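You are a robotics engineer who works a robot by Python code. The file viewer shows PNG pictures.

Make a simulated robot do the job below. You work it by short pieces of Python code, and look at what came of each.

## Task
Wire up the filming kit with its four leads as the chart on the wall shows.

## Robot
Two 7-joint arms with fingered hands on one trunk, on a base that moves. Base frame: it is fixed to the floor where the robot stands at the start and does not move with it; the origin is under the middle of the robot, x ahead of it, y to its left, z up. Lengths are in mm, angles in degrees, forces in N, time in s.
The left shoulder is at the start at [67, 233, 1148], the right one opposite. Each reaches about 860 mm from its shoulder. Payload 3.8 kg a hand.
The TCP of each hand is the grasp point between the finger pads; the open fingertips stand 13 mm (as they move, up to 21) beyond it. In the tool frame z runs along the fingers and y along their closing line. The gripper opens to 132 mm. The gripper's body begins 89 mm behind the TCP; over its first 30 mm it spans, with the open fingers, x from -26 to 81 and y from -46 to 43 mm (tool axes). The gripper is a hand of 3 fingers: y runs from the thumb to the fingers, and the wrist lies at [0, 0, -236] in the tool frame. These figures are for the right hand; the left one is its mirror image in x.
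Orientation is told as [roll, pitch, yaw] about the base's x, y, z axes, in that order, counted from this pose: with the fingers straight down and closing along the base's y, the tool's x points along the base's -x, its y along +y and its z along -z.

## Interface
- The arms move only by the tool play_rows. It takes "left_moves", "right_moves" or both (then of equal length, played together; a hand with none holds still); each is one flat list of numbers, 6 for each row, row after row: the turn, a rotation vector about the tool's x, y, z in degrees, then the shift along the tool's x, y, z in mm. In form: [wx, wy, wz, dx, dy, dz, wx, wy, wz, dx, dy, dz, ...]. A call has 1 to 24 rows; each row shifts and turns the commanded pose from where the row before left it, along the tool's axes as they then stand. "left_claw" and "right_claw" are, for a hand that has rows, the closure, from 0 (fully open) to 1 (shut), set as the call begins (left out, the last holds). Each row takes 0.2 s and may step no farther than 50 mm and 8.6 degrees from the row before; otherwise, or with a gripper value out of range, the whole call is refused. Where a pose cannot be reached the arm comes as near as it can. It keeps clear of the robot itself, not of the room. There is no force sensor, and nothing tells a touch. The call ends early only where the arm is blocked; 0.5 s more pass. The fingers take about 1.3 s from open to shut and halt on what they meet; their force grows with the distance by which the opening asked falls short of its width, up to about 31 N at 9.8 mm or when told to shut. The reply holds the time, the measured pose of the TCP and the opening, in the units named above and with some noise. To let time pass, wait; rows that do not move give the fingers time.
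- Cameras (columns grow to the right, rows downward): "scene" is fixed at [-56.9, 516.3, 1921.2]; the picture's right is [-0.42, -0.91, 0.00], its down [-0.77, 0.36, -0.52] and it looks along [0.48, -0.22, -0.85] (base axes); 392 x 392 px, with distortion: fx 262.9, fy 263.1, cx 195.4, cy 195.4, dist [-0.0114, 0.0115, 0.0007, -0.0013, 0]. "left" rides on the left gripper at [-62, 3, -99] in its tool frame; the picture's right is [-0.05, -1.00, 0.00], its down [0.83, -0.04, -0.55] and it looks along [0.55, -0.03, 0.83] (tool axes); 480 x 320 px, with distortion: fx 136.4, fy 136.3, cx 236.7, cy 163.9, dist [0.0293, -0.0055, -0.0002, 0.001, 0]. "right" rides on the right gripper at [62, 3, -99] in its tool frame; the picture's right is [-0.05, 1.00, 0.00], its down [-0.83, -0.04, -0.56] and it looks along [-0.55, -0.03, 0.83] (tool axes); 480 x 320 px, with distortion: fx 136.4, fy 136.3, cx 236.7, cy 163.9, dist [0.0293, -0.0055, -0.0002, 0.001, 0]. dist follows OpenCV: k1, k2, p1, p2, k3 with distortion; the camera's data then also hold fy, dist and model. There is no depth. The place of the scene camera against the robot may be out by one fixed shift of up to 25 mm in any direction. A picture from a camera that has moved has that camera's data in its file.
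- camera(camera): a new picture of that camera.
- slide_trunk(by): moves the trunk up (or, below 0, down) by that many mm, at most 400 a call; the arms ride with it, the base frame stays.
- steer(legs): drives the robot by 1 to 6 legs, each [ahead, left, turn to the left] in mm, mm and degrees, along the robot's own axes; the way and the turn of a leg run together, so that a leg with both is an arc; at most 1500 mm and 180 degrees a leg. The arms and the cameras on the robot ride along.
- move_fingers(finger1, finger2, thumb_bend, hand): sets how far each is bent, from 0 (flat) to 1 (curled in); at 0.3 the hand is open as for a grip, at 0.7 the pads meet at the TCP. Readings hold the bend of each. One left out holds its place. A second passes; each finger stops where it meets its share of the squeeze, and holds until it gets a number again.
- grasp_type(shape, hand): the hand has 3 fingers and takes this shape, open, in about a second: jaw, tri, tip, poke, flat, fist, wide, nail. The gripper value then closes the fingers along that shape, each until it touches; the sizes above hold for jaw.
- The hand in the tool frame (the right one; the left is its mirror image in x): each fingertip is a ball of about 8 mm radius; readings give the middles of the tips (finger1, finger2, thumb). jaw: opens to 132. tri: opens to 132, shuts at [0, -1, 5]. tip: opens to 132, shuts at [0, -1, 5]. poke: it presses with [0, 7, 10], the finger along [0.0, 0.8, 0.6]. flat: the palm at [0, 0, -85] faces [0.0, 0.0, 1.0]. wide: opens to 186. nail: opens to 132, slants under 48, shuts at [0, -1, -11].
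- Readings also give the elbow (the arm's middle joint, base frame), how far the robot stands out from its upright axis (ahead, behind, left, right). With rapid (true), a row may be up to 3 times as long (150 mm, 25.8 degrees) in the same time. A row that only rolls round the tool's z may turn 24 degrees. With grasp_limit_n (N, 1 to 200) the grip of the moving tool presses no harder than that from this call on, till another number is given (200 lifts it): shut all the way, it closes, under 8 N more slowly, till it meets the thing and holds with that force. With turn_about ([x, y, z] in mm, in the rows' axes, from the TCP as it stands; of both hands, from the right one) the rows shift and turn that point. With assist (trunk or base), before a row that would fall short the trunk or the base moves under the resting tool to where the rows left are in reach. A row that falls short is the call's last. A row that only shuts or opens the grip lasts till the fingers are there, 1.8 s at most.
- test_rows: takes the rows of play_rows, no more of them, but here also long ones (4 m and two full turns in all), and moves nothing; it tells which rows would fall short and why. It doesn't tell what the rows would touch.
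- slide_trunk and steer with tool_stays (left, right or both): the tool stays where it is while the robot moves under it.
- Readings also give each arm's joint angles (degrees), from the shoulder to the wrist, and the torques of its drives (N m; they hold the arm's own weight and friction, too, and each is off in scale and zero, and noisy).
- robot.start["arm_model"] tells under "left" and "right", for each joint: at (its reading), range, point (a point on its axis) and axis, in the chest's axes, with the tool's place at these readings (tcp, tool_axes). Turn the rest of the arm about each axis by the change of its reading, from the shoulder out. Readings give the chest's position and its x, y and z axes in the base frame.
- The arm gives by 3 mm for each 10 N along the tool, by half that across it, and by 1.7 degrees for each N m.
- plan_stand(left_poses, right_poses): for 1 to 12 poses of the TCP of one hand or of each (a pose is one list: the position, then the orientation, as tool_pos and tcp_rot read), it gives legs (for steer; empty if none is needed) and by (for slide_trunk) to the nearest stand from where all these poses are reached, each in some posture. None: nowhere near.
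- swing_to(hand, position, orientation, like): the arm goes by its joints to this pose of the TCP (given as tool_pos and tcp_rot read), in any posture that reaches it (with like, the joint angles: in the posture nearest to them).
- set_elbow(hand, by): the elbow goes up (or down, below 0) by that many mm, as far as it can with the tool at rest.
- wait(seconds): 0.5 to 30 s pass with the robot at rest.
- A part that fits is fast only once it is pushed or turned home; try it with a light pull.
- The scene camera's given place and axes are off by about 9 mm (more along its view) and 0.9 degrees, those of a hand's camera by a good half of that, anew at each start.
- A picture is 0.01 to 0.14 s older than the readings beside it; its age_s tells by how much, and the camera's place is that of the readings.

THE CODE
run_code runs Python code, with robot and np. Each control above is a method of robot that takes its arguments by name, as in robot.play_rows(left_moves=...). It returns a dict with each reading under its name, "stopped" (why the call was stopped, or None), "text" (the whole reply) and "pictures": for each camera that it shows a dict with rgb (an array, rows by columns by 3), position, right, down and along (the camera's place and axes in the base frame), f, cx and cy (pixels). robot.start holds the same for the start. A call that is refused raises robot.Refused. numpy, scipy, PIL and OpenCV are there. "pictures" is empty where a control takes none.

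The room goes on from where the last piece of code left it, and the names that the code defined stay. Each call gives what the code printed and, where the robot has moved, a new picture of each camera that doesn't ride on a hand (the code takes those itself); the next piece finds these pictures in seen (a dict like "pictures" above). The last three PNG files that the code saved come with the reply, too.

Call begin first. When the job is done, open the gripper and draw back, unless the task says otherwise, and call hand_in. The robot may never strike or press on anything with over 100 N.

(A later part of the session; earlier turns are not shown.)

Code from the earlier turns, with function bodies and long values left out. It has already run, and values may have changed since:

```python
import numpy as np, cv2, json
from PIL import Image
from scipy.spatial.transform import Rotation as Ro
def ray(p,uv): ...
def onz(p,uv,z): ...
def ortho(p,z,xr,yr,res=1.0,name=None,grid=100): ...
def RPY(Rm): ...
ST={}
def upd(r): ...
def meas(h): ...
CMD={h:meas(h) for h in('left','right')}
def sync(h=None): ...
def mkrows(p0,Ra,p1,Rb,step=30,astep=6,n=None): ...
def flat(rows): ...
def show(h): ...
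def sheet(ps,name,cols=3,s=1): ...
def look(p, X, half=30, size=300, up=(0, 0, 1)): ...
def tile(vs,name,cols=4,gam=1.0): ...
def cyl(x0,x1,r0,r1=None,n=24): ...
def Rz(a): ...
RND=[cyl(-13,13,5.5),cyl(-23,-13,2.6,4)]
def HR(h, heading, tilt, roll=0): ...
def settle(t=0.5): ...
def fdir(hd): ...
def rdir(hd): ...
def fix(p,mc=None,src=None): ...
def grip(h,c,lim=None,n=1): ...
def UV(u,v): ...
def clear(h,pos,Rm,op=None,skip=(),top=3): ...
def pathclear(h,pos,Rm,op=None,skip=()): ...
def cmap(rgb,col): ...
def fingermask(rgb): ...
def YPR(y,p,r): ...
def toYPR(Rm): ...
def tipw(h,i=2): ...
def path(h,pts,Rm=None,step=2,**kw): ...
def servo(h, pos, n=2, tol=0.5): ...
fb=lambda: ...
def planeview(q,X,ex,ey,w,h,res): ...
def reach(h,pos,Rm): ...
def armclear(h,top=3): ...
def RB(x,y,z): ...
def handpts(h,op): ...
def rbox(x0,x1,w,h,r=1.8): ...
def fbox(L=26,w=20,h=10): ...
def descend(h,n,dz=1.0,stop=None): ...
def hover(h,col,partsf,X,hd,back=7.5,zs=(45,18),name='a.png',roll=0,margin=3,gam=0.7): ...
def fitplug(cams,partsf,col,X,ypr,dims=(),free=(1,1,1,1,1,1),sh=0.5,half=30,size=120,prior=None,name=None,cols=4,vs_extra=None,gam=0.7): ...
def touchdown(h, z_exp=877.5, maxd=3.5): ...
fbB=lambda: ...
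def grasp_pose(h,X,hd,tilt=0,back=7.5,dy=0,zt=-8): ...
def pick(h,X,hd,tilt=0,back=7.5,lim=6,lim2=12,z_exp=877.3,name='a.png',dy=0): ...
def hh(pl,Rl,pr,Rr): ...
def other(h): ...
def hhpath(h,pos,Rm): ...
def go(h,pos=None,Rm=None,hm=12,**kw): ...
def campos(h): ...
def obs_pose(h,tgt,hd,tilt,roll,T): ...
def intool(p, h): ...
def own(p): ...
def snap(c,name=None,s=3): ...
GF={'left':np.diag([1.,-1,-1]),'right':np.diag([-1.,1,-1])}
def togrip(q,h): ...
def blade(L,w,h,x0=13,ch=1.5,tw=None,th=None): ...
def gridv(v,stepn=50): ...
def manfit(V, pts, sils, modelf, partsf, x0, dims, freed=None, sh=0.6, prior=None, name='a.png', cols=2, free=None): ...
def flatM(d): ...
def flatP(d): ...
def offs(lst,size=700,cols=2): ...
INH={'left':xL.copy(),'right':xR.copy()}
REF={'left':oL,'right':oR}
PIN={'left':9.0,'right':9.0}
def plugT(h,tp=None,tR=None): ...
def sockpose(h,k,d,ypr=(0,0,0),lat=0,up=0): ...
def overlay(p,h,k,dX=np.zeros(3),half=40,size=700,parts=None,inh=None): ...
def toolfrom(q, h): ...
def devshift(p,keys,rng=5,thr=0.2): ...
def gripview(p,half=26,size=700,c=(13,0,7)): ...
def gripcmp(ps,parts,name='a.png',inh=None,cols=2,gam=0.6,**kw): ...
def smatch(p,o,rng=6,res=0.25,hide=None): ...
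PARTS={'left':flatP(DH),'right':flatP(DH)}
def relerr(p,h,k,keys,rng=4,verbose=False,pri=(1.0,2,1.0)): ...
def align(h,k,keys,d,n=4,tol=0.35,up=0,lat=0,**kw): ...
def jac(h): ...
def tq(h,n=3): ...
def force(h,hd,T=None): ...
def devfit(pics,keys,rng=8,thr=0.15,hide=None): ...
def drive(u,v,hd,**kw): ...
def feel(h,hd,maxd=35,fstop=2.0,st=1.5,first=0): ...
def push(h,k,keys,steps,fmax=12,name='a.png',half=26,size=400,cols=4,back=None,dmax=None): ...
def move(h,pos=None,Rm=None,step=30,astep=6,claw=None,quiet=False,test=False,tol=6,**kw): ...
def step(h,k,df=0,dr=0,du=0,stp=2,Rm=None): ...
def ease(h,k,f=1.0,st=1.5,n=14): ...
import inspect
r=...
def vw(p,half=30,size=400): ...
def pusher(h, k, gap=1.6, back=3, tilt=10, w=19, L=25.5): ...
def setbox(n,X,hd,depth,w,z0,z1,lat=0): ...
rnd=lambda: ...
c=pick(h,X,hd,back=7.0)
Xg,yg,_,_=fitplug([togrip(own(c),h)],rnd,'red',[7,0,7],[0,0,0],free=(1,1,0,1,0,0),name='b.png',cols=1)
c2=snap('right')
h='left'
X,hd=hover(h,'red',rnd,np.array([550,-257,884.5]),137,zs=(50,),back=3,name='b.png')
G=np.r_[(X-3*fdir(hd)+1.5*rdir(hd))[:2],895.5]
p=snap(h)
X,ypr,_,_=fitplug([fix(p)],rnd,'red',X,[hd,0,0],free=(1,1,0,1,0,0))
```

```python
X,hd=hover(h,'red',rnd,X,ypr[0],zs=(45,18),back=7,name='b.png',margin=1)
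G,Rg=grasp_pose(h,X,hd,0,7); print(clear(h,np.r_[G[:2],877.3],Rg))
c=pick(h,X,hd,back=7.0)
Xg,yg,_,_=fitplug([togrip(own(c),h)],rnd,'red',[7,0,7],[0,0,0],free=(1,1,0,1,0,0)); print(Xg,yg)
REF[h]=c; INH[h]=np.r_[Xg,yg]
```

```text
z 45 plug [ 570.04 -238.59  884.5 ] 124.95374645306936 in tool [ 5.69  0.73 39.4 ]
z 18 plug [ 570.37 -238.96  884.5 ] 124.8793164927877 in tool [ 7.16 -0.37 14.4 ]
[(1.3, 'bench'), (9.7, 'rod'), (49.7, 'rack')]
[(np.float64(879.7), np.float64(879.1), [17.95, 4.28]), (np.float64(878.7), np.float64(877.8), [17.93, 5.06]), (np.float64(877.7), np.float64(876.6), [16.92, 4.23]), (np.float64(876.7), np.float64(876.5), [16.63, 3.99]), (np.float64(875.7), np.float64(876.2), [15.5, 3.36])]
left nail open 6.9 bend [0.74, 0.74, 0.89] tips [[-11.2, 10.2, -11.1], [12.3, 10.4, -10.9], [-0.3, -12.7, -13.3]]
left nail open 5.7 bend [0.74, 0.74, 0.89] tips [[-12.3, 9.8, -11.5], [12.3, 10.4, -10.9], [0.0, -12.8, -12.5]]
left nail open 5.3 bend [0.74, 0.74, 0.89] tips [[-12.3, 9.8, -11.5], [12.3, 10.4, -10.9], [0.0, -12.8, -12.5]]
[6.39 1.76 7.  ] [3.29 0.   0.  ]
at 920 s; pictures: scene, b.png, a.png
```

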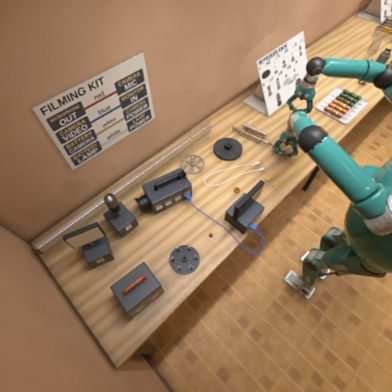

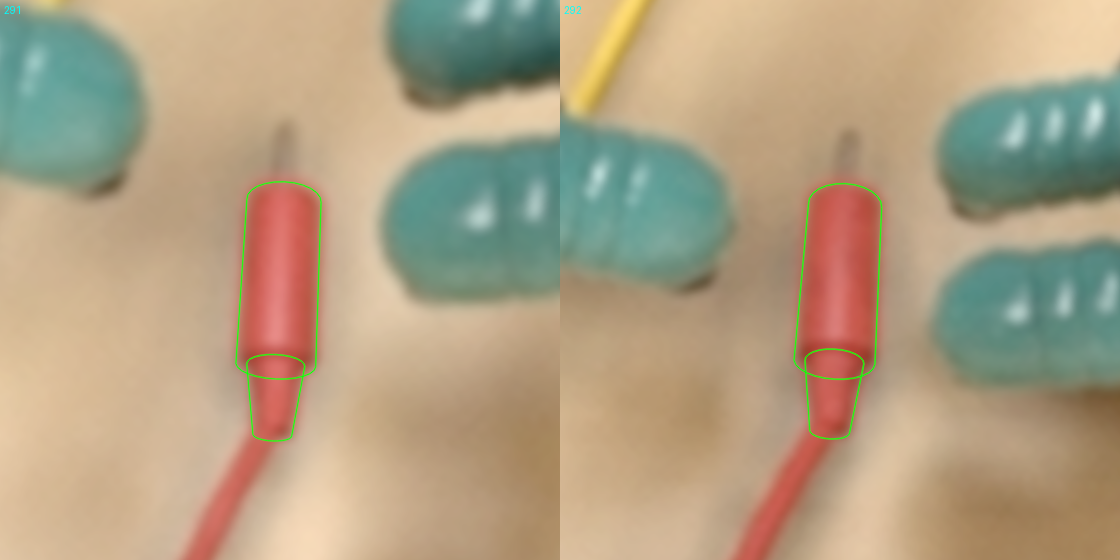

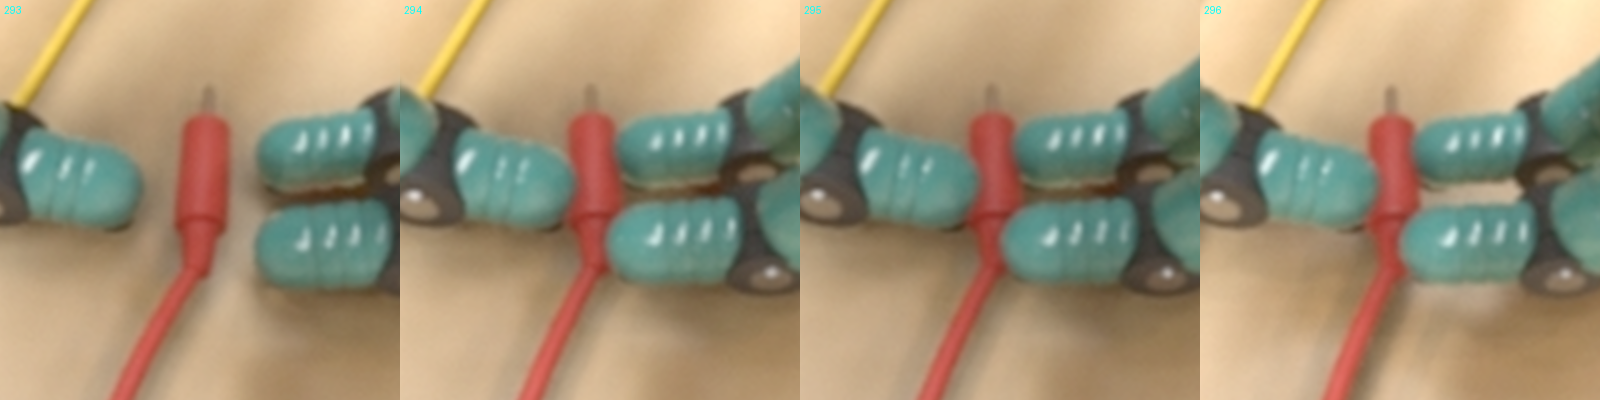

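```python
def both(pl,Rl,pr,Rr,step=20,astep=5,margin=8,hm=12):
    pl=np.array(pl,float); pr=np.array(pr,float); T={'left':(pl,Rl),'right':(pr,Rr)}
    n=max(len(mkrows(*CMD[k],*T[k],step,astep)) for k in T)
    for k in T:
        c=pathclear(k,*T[k])
        if c[0][0]<margin: raise RuntimeError('%s too near %s'%(k,c))
        ok,t=reach(k,*T[k])
        if not ok: raise RuntimeError(t[:500])
    m=1e9
    for t in np.linspace(0,1,20):
        Q=[]
        for k in('left','right'):
            p0,Ra=CMD[k]; Q+=[p0+(T[k][0]-p0)*t,Ra@Ro.from_rotvec(Ro.from_matrix(Ra.T@T[k][1]).as_rotvec()*t).as_matrix()]
        m=min(m,hh(*Q))
    if m<hm: raise RuntimeError('hands too near %.0f'%m)
    rows={k:mkrows(*CMD[k],*T[k],n=n) for k in T}
    for i in range(0,n,24):
        r=upd(robot.play_rows(left_moves=flat(rows['left'][i:i+24]),right_moves=flat(rows['right'][i:i+24])))
        if r['stopped']: print('STOPPED',r['stopped']); sync(); raise RuntimeError('stopped')
    for k in T:
        CMD[k]=T[k]; e=np.linalg.norm(meas(k)[0]-T[k][0])
        if e>6: print(k,'off by',e); sync(k); raise RuntimeError('short')
W3=lambda u,v,z: np.r_[UV(u,v),z]
go('left',CMD['left'][0]+[0,0,60],step=10,margin=2,quiet=True)
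both(W3(440,-370,1100),HR('left',115,0),W3(490,-580,1120),HR('right',115,0))
both(W3(400,-330,1220),HR('left',80,0),W3(420,-570,1220),HR('right',80,0))
both(W3(350,-310,1230),HR('left',20,0),W3(350,-550,1230),HR('right',20,0))
settle(1); a=snap('left'); b=snap('right'); sheet([a,b],'a.png',2,2)
gripcmp([REF['left'],a,REF['right'],b],RND,'b.png',size=400,cols=4)
```

```text
at 930 s; pictures: scene, a.png, b.png
```

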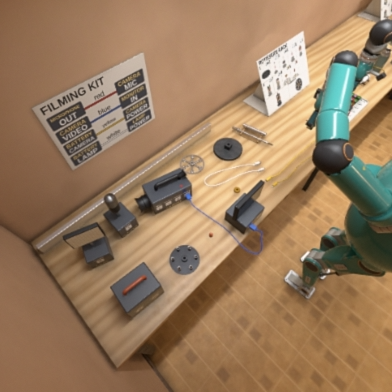

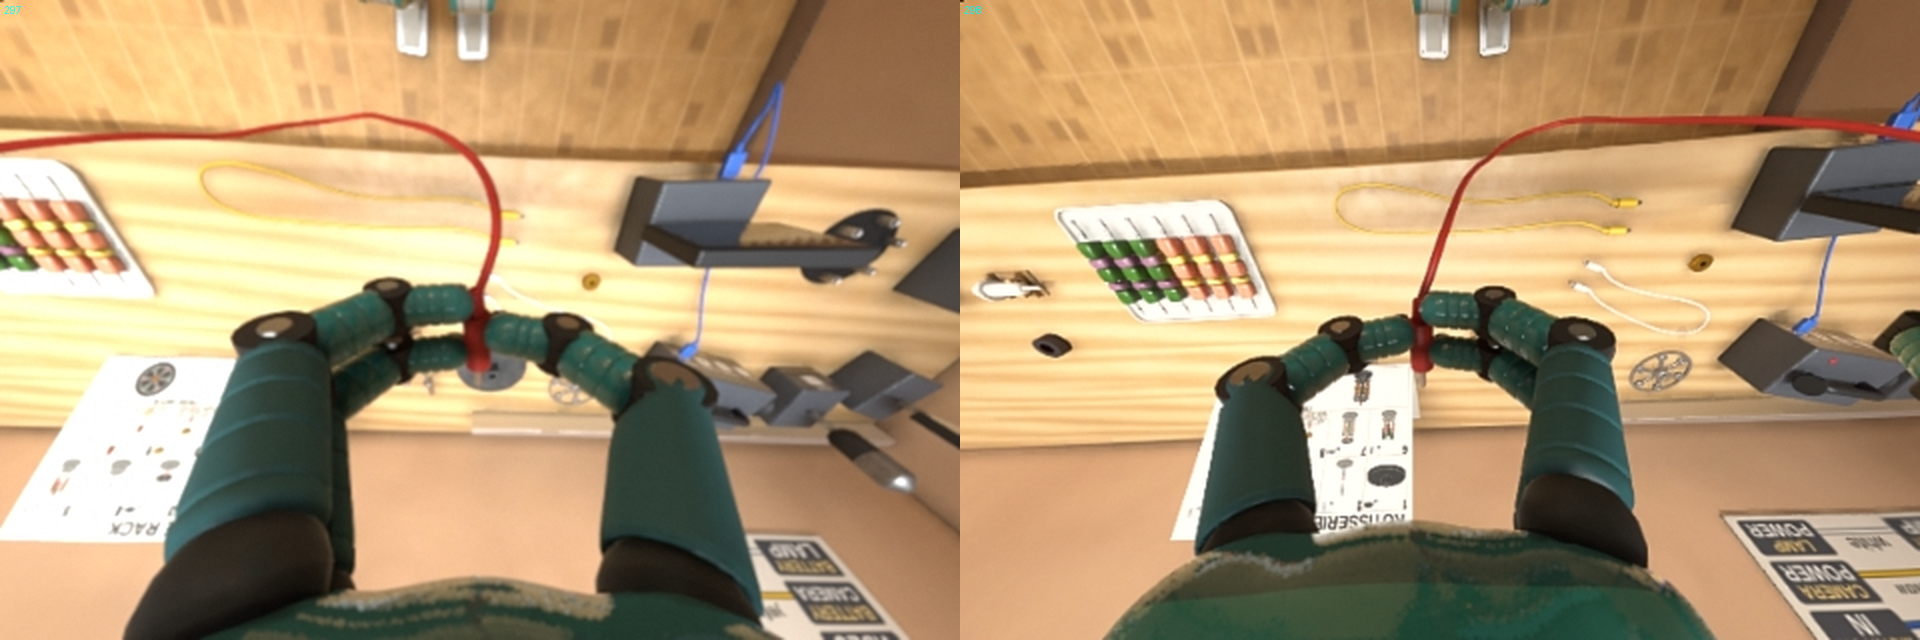

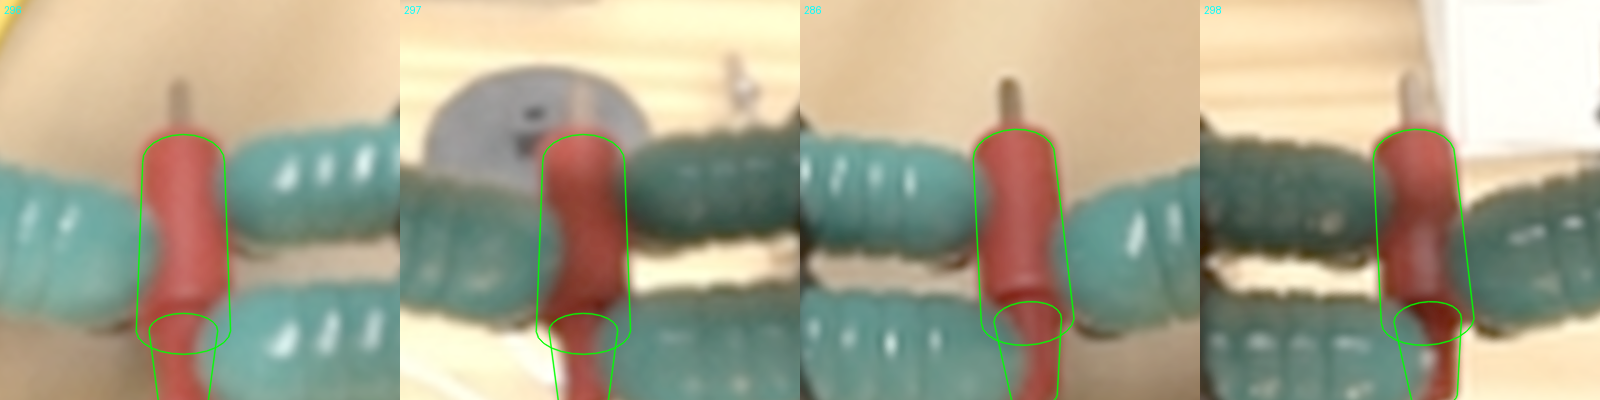

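```python
def cross(ho,hds,at,roll=35,hdo=None):
    hv=other(ho); s=1 if ho=='left' else -1; out=[]
    for hd in hds:
        Ro_=HR(ho,hd,0); tgt=at+Ro_@GF[ho]@np.array([20,0,7.])
        hob=(0 if ho=='left' else 40) if hdo is None else hdo
        P,Rm=obs_pose(hv,tgt,hob,0,s*roll,(s*62,75,-22))
        Pf=P+s*45*rdir(hob)
        cur=CMD[hv]
        A=(at,Ro_,Pf,Rm) if ho=='left' else (Pf,Rm,at,Ro_)
        both(*A); go(hv,P,Rm,quiet=True,hm=10); settle(1); p=snap(hv); out.append(p); go(hv,Pf,quiet=True,hm=10)
    return [snap(ho)]+out
def crossV(ps,ho,half=26,size=700,c=(15,0,7)):
    V=[look(togrip(own(ps[0]),ho),c,half,size)]+[look(togrip(intool(p,ho),ho),c,half,size) for p in ps[1:]]
    return V
CL=cross('left',(-40,-90),W3(340,-340,1230))
VL=crossV(CL,'left'); tile(VL,'a.png',2,gam=0.6)
```

```text
at 943 s; pictures: scene, a.png
```

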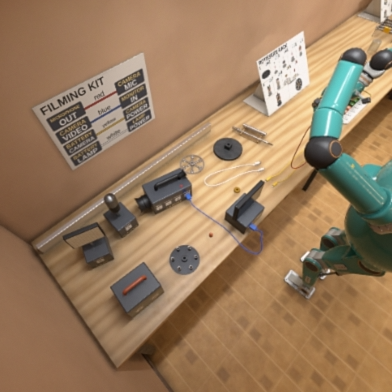

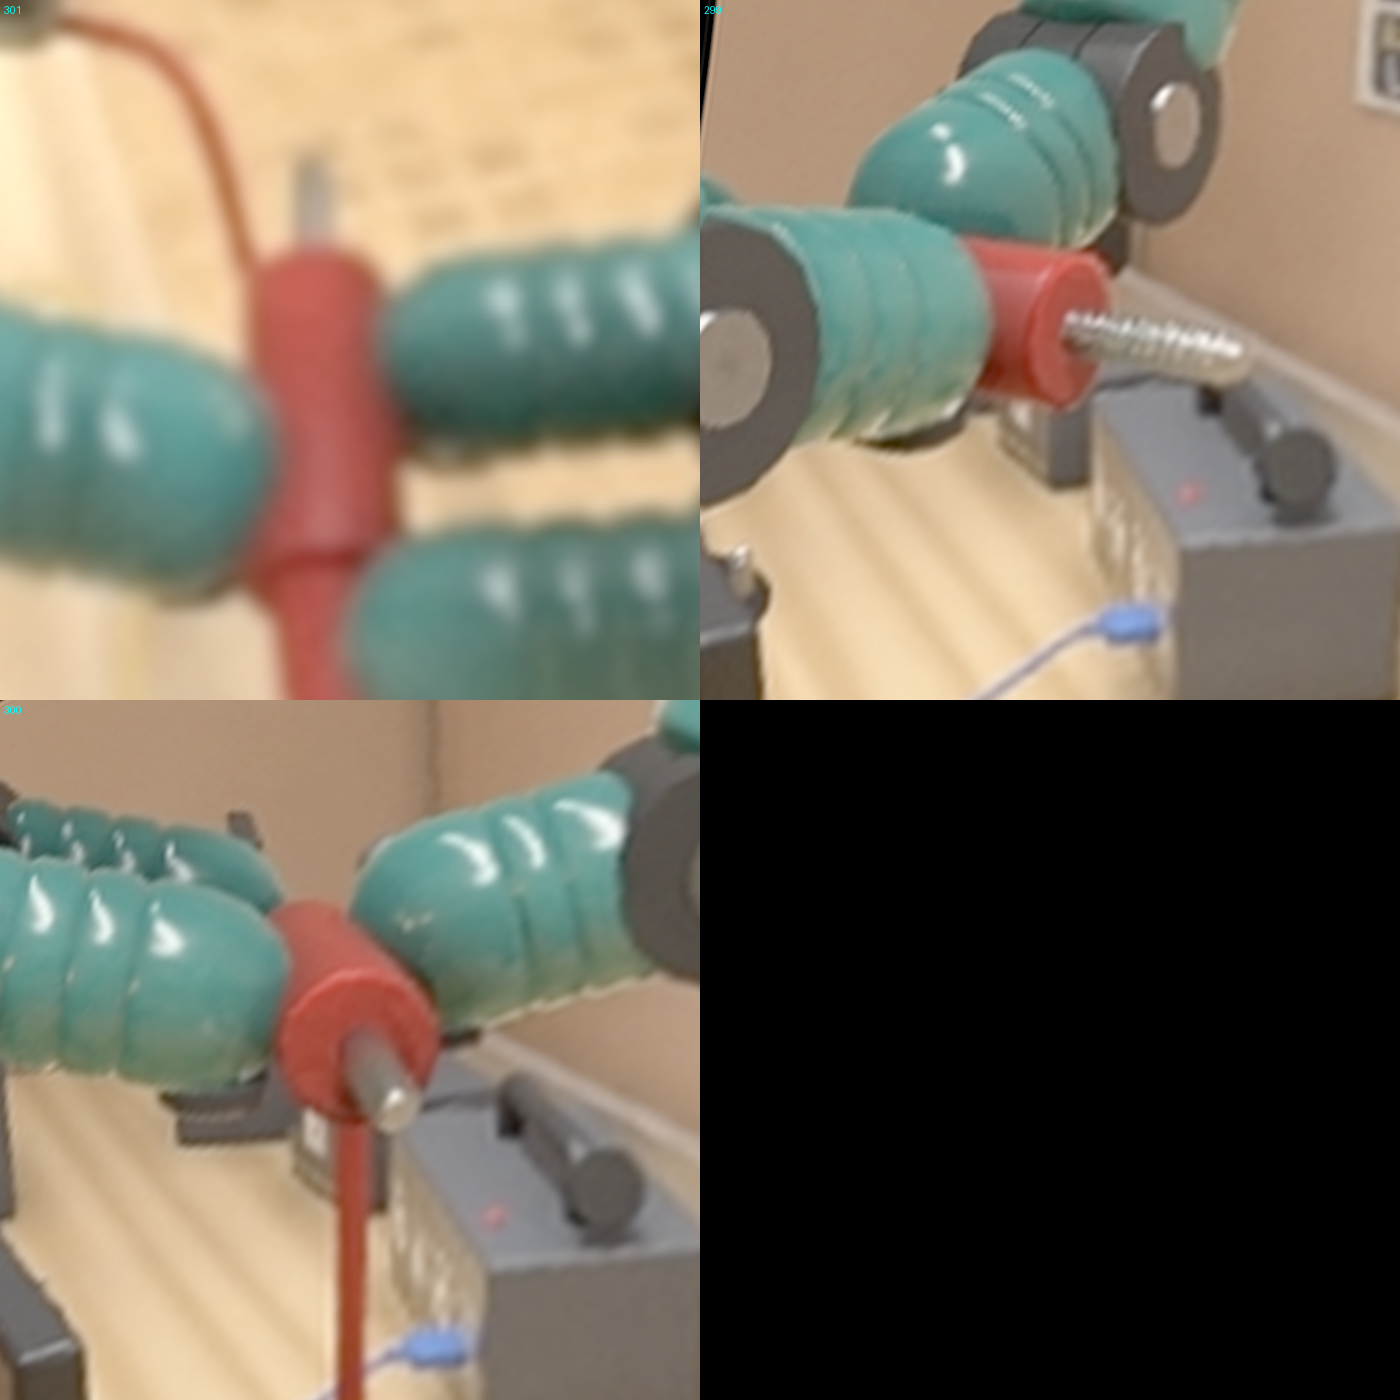

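```python
def capsule(x0,x1,r):
    return np.vstack([cyl(x0,x1-r,r)]+[cyl(x1-r+r*np.sin(a),x1-r+r*np.sin(a),r*np.cos(a)) for a in(0.4,0.8,1.2,1.55)])
jackP=lambda d: [cyl(13-d['L'],13,d['R'],n=40),cyl(3-d['L'],13-d['L'],2.6,4),capsule(13,13+d['P'],d['r'])]
jackM=lambda d: {'base':(13,0,0),'ball':(13+d['P']-d['r'],0,0),'reartop':(13-d['L'],0,d['R']),'facetop':(13,0,d['R'])}
DJ=dict(L=26,R=5.5,P=14,r=1.75)
pts=offs([(0,'reartop',322,555),(1,'base',1071,333),(2,'base',358,1044),(2,'ball',391,1107)])
sils=offs([(0,2,315,152),(0,2,296,200),(0,2,335,200),(0,0,252,300),(0,0,385,300),(0,0,400,500),(0,0,318,246),
 (1,2,1252,362),(1,2,1150,322),(1,2,1150,368),(1,2,1220,385),(1,0,1000,241),(1,0,1085,253),(1,0,1000,393),(1,0,1055,407),(1,0,1112,300),
 (2,0,278,1043),(2,0,438,1043),(2,0,345,1122),(2,0,310,902),(2,0,405,972),(2,2,391,1132),(2,2,416,1103)])
x,d=manfit(VL,pts,sils,jackM,jackP,[7,1.7,7,3,0,0],DJ,prior=[5,5,5,15,15,0.01],name='b.png')
INH['left']=x; DJ1=d
CR=cross('right',(80,130),W3(340,-520,1230))
VR=crossV(CR,'right'); tile(VR,'a.png',2,gam=0.6)
```

```text
pose [ 5.46  0.36  8.58  3.12 -0.34  0.  ] sd [0.66 0.63 0.5  0.44 0.52 0.01] {'L': 25.86, 'R': 5.59, 'P': 14.36, 'r': 1.63} shift [-1.37 -0.21 -1.84 -0.17 -0.55  0.53] rms 0.26689000393413553
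at 960 s; pictures: scene, b.png, a.png
```

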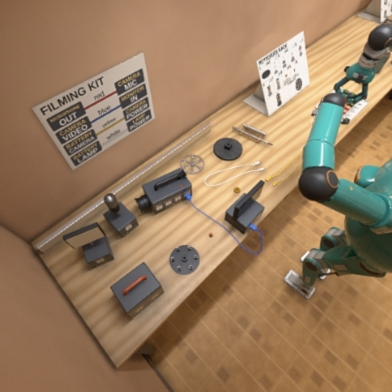

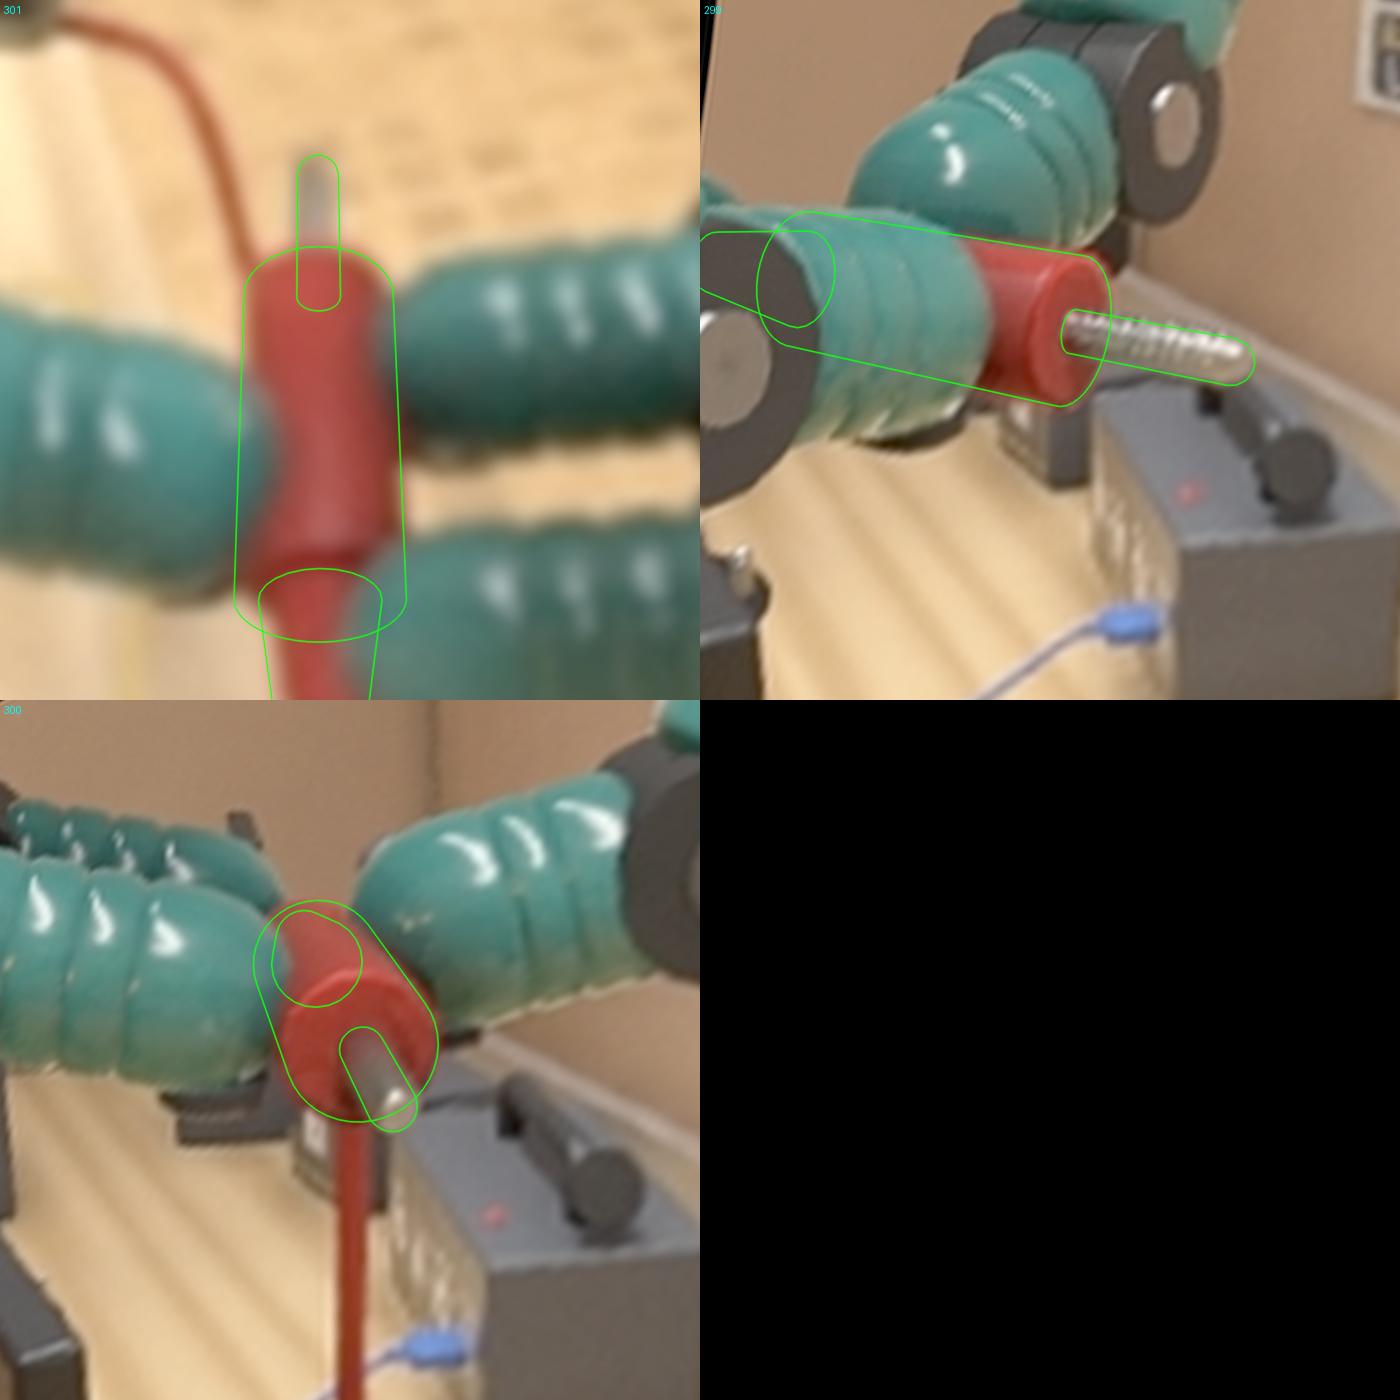

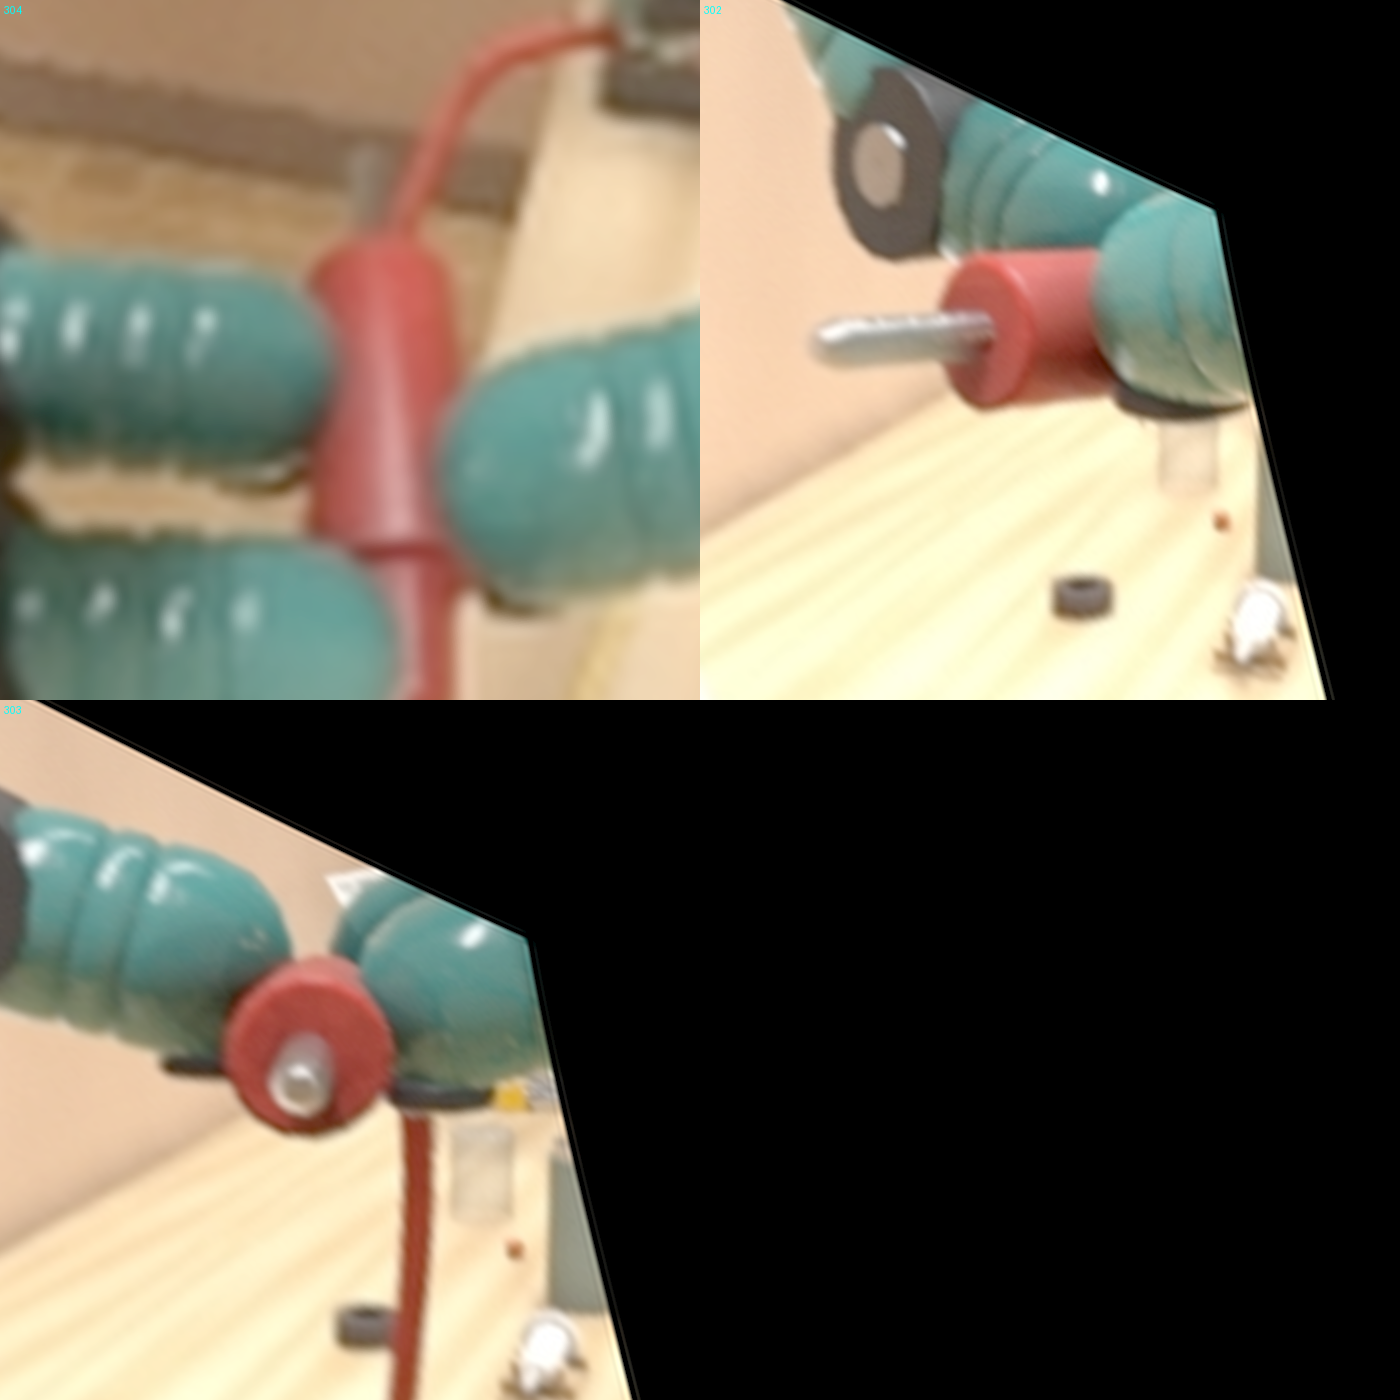

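```python
exec(inspect.getsource(manfit).replace('def manfit(','def manfit2(').replace('0.3 if (i==0','0.03 if (i==0'))
x,d=manfit2(VL,pts,sils,jackM,jackP,[7,1.7,7.8,3,0,0],DJ,sh=1.5,prior=[5,5,0.7,15,15,0.01],name=None)
INH['left']=x
ptsR=offs([(0,'reartop',402,548),(1,'base',985,333),(2,'base',308,1055),(2,'ball',299,1086)])
silsR=offs([(0,2,368,143),(0,2,349,195),(0,0,308,280),(0,0,311,500),(0,0,450,290),(0,0,460,370),(0,0,378,237),
 (1,2,811,344),(1,2,880,317),(1,2,880,364),(1,2,835,367),(1,0,990,254),(1,0,1080,249),(1,0,990,408),(1,0,1100,396),(1,0,943,300),
 (2,0,227,1055),(2,0,391,1055),(2,0,308,1135),(2,0,320,956),(2,2,270,1086),(2,2,299,1115)])
x,d=manfit2(VR,ptsR,silsR,jackM,jackP,[7.2,-2,7.2,-2,0,0],DJ,sh=1.5,prior=[5,5,0.7,15,15,0.01],name='a.png')
INH['right']=x
for k in('left','right'): PIN[k]=14.2; PARTS[k]=jackP(dict(L=26,R=5.5,P=14.2,r=1.7))
REF['left']=CL[0]; REF['right']=CR[0]
pl,Rl=sockpose('left','mOUT',-12); pr,Rr=sockpose('right','cMIC',-12)
pl2,_=sockpose('left','mOUT',40); 
print(pl,pr)
print(robot.plan_stand(left_poses=[[*map(float,pl),*map(float,RPY(Rl))],[*map(float,pl2+[0,0,100]),*map(float,RPY(Rl))]],right_poses=[[*map(float,pr),*map(float,RPY(Rr))]])['text'])
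```

```text
pose [ 6.05  1.78  8.15  3.1  -0.64  0.  ] sd [0.6  0.2  0.6  0.58 0.57 0.01] {'L': 25.97, 'R': 5.61, 'P': 14.32, 'r': 1.65} shift [-0.   -0.   -3.2  -0.27 -2.25 -0.  ] rms 0.21391148567506266
pose [ 7.42 -2.07  7.18 -2.45 -2.97  0.  ] sd [0.57 0.14 0.55 0.46 0.48 0.01] {'L': 26.47, 'R': 5.63, 'P': 14.23, 'r': 1.73} shift [-0.   -0.    1.15 -0.86 -0.58  0.54] rms 0.11494996086033817
[462.6  569.94 917.33] [496.29 433.61 917.79]
legs: [[225.0, 675.0, 0.0]]
by: 0.0
at 960 s; pictures: scene, a.png
```

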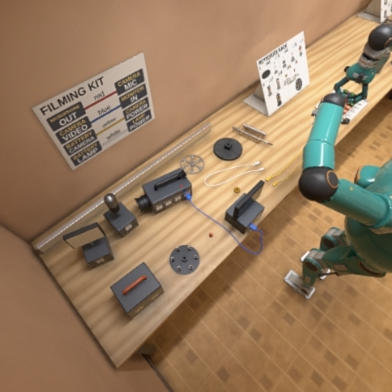

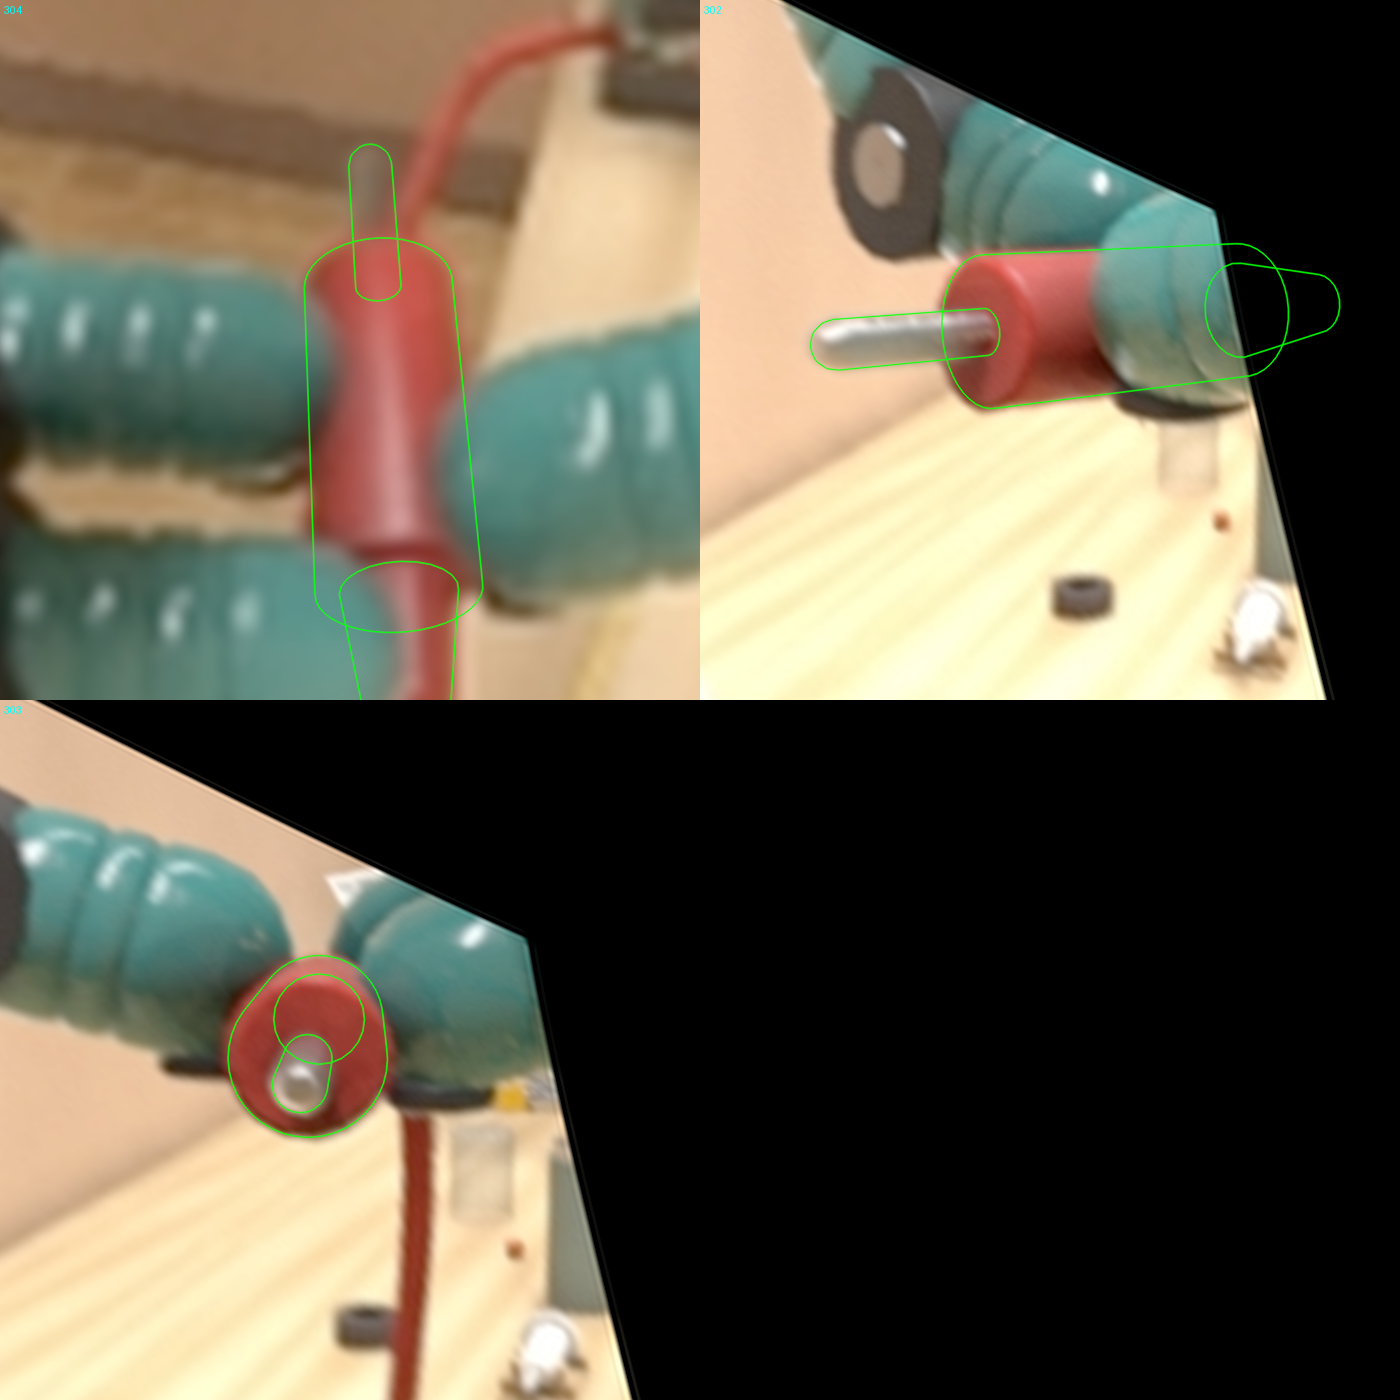

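```python
both(W3(330,-300,1230),HR('left',20,0),W3(330,-550,1230),HR('right',20,0))
drive(-230,-430,20); drive(-230,60,20)
print(UV(0,0),[ (Rz(-20)@meas(k)[0]).round() for k in('left','right')])
both(W3(200,330,1230),HR('left',20,0),W3(180,90,1230),HR('right',20,0)); print(armclear('left'))
drive(-200,90,36); print([ (Rz(-20)@meas(k)[0]).round() for k in('left','right')])
```

```text
drive None [ -64.1 -478.9   19.5] uv [-224.03 -428.1 ] arms (385, 'screen') (484, 'sign')
drive None [-241.   -22.6   19.6] uv [-234.2    61.19] arms (207, 'wallL') (387, 'screen')
[0. 0.] [array([ 157.,  181., 1229.]), array([ 155.,  -68., 1232.])]
[(132, 'wallL'), (439, 'screen'), (445, 'bathandle')]
drive None [-218.3   16.9   35.8] uv [-199.35   90.54] arms (63, 'wallL') (336, 'screen')
[array([ 143.,  469., 1228.]), array([ 190.,  235., 1229.])]
at 978 s; pictures: scene
```

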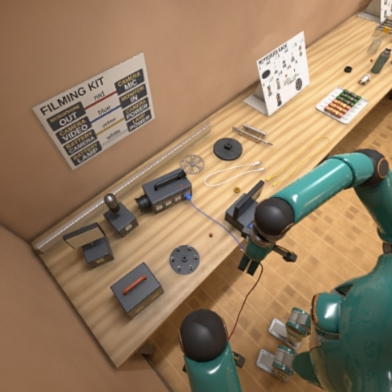

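```python
both(W3(270,400,1230),HR('left',20,0),W3(290,180,1230),HR('right',10,0)); print(armclear('left'))
drive(0,90,36)
settle(); a=snap('left'); b=snap('right'); sheet([a,b],'a.png',2,2)
for k,s in(('left','mOUT'),('right','cMIC')):
    print(meas(k)[0],reach(k,*sockpose(k,s,-12))[1][:300])
```

```text
[(160, 'wallL'), (414, 'bathandle'), (426, 'bat')]
drive None [-27.9  79.3  35.7] uv [ 0.9  84.06] arms (158, 'wallL') (191, 'screen')
[ 303.4  533.5 1229.6] left hand would fall short: row 10, 11, 12 (row 10: the arm is stretched; short by 15.0 mm and 0.0 degrees; the last pose is in reach with the trunk moved by -100.0 mm; with assist the robot looks for a place from which the rows are in reach)
left fingertips at the last pose, as now bent (base frame
[ 399.9  335.7 1230.7] right hand would fall short: row 12 (row 12: the arm is stretched; short by 29.0 mm and 0.0 degrees; the last pose is in reach with the trunk moved by -50.0 mm; with assist the robot looks for a place from which the rows are in reach)
right fingertips at the last pose, as now bent (base frame): [[48
at 985 s; pictures: scene, a.png
```

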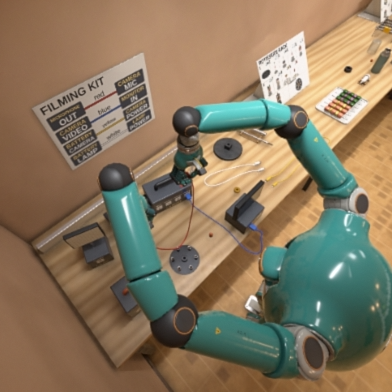

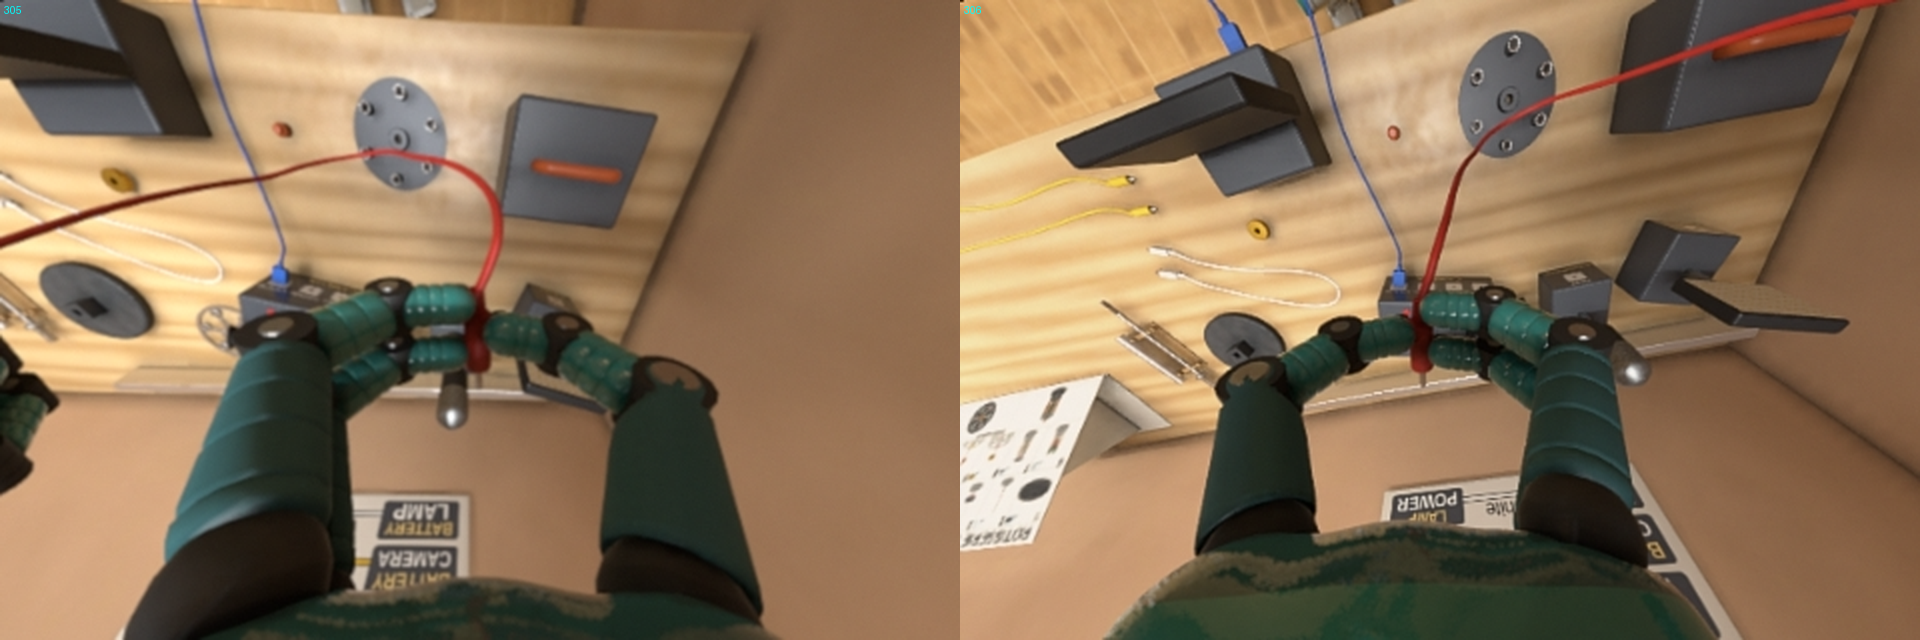

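```python
p=snap('scene'); q=fix(p)
im=Image.fromarray(np.asarray(p['rgb']).astype(np.uint8)).crop((200,170,392,392)).resize((192*5,222*5),Image.LANCZOS); im.save('a.png')
for uv in((260,265),(275,265),(285,245),(244,305),(283,290)):
    o,v=ray(q,uv); print(uv,[ (Rz(-20)@onz(q,uv,z)).round().tolist() for z in(1200,1100,1000,900,700)])
print(ST['chest position'],ST['chest axes'],ST['stands out'])
print(robot.start['text'][:1500])
```

```text
(260, 265) [[166.0, 224.0, 1200.0], [170.0, 185.0, 1100.0], [175.0, 146.0, 1000.0], [179.0, 107.0, 900.0], [189.0, 29.0, 700.0]]
(275, 265) [[137.0, 195.0, 1200.0], [138.0, 152.0, 1100.0], [138.0, 108.0, 1000.0], [139.0, 65.0, 900.0], [140.0, -21.0, 700.0]]
(285, 245) [[152.0, 128.0, 1200.0], [155.0, 76.0, 1100.0], [158.0, 23.0, 1000.0], [160.0, -30.0, 900.0], [166.0, -135.0, 700.0]]
(244, 305) [[130.0, 333.0, 1200.0], [129.0, 309.0, 1100.0], [129.0, 286.0, 1000.0], [128.0, 262.0, 900.0], [127.0, 215.0, 700.0]]
(283, 290) [[83.0, 233.0, 1200.0], [76.0, 195.0, 1100.0], [69.0, 157.0, 1000.0], [62.0, 119.0, 900.0], [47.0, 44.0, 700.0]]
[-30.6, 79.6, 1167.8] [[0.7949, 0.5699, -0.2083], [-0.5827, 0.8127, 0.0], [0.1693, 0.1214, 0.9781]] [585.0, 280.0, 400.0, 327.0]
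t: 0.0
left_tool_pos: [412.8, 152.4, 1218.0]
left_tcp_rot: [0.0, 0.1, -0.1]
left_opening: 132.1
left_shape: jaw
left_bend: [0.3, 0.3, 0.3]
left_fingertips: [[-12.1, 73.8, 5.7], [11.8, 73.6, 4.9], [0.3, -74.7, 4.2]]
left_joint angles: [135.2, 64.6, -65.8, 93.3, -56.7, 115.2, -20.6]
left_joint torques: [13.15, 0.41, 3.7, -2.97, -0.06, -0.03, 0.19]
left_elbow: [298.2, 390.0, 1311.4]
right_tool_pos: [334.7, -163.6, 1128.6]
right_tcp_rot: [0.1, 0.1, 0.0]
right_opening: 132.0
right_shape: jaw
right_bend: [0.3, 0.3, 0.3]
right_fingertips: [[11.7, 73.6, 4.8], [-12.1, 73.9, 5.5], [0.1, -74.8, 3.9]]
right_joint angles: [112.9, 68.2, -43.0, 121.5, 124.1, -112.8, -0.2]
right_joint torques: [10.49, 2.1, 4.57, -3.46, -0.19, 0.14, -0.09]
right_elbow: [311.5, -433.0, 1234.6]
trunk travel left (down, up): [-425.0, 57.0]
robot x, y, heading: [-4.9, -1.0, -0.0]
stands out: [499.0, 280.0, 460.0, 504.0]
chest position: [24.0, 1.2, 1127.9]
chest axes: [[0.9395, 0.0, -0.3425], [0.0, 1.0, 0.0], [0.3425, 0.0, 0.9395]]
at 985 s; pictures: a.png
```

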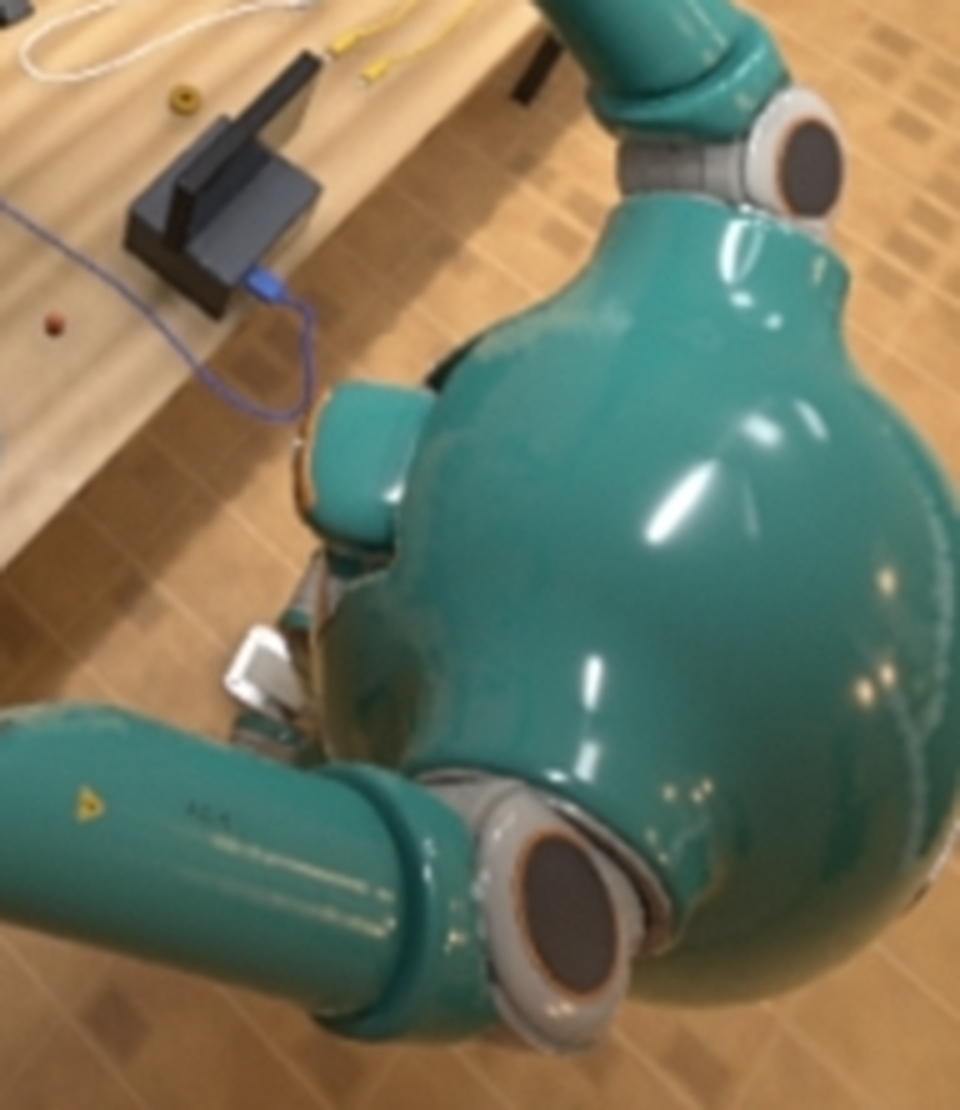

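```python
both([365,565,1230],HR('left',20,0),[415,405,1230],HR('right',8,0))
r=upd(robot.slide_trunk(by=-80)); sync(); print(r['stopped'],ST['chest position'],ST['chest axes'],ST['stands out']); show('left'); show('right')
for k,s in(('left','mOUT'),('right','cMIC')):
    print(meas(k)[0],reach(k,*sockpose(k,s,-14))[1][:300])
settle(); a=snap('left'); b=snap('right'); sheet([a,b],'a.png',2,2)
```

```text
Traceback (most recent call last):
  File "code144", line 1, in <module>
    both([365,565,1230],HR('left',20,0),[415,405,1230],HR('right',8,0))
    ~~~~^^^^^^^^^^^^^^^^^^^^^^^^^^^^^^^^^^^^^^^^^^^^^^^^^^^^^^^^^^^^^^^
  File "code137", line 8, in both
    if not ok: raise RuntimeError(t[:500])
               ^^^^^^^^^^^^^^^^^^^^^^^^^^^
RuntimeError: left hand would fall short: row 3 (row 3: joint 6 at its end (1 is at the shoulder); short by 8.0 mm and 0.0 degrees; no clear posture reaches the last pose from here; it does with the base 100.0 mm ahead and 0.0 to the left; it does with the tool turned by [5.0, -14.0, 0.0] degrees about the base axes; with assist the robot looks for a place from which the rows are in reach)
left fingertips at the last pose, as now bent (base frame): [[357.0, 553.0, 1242.0], [380.0, 561.0, 1241.0], [361.0, 576.
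at 985 s; pictures: scene
```

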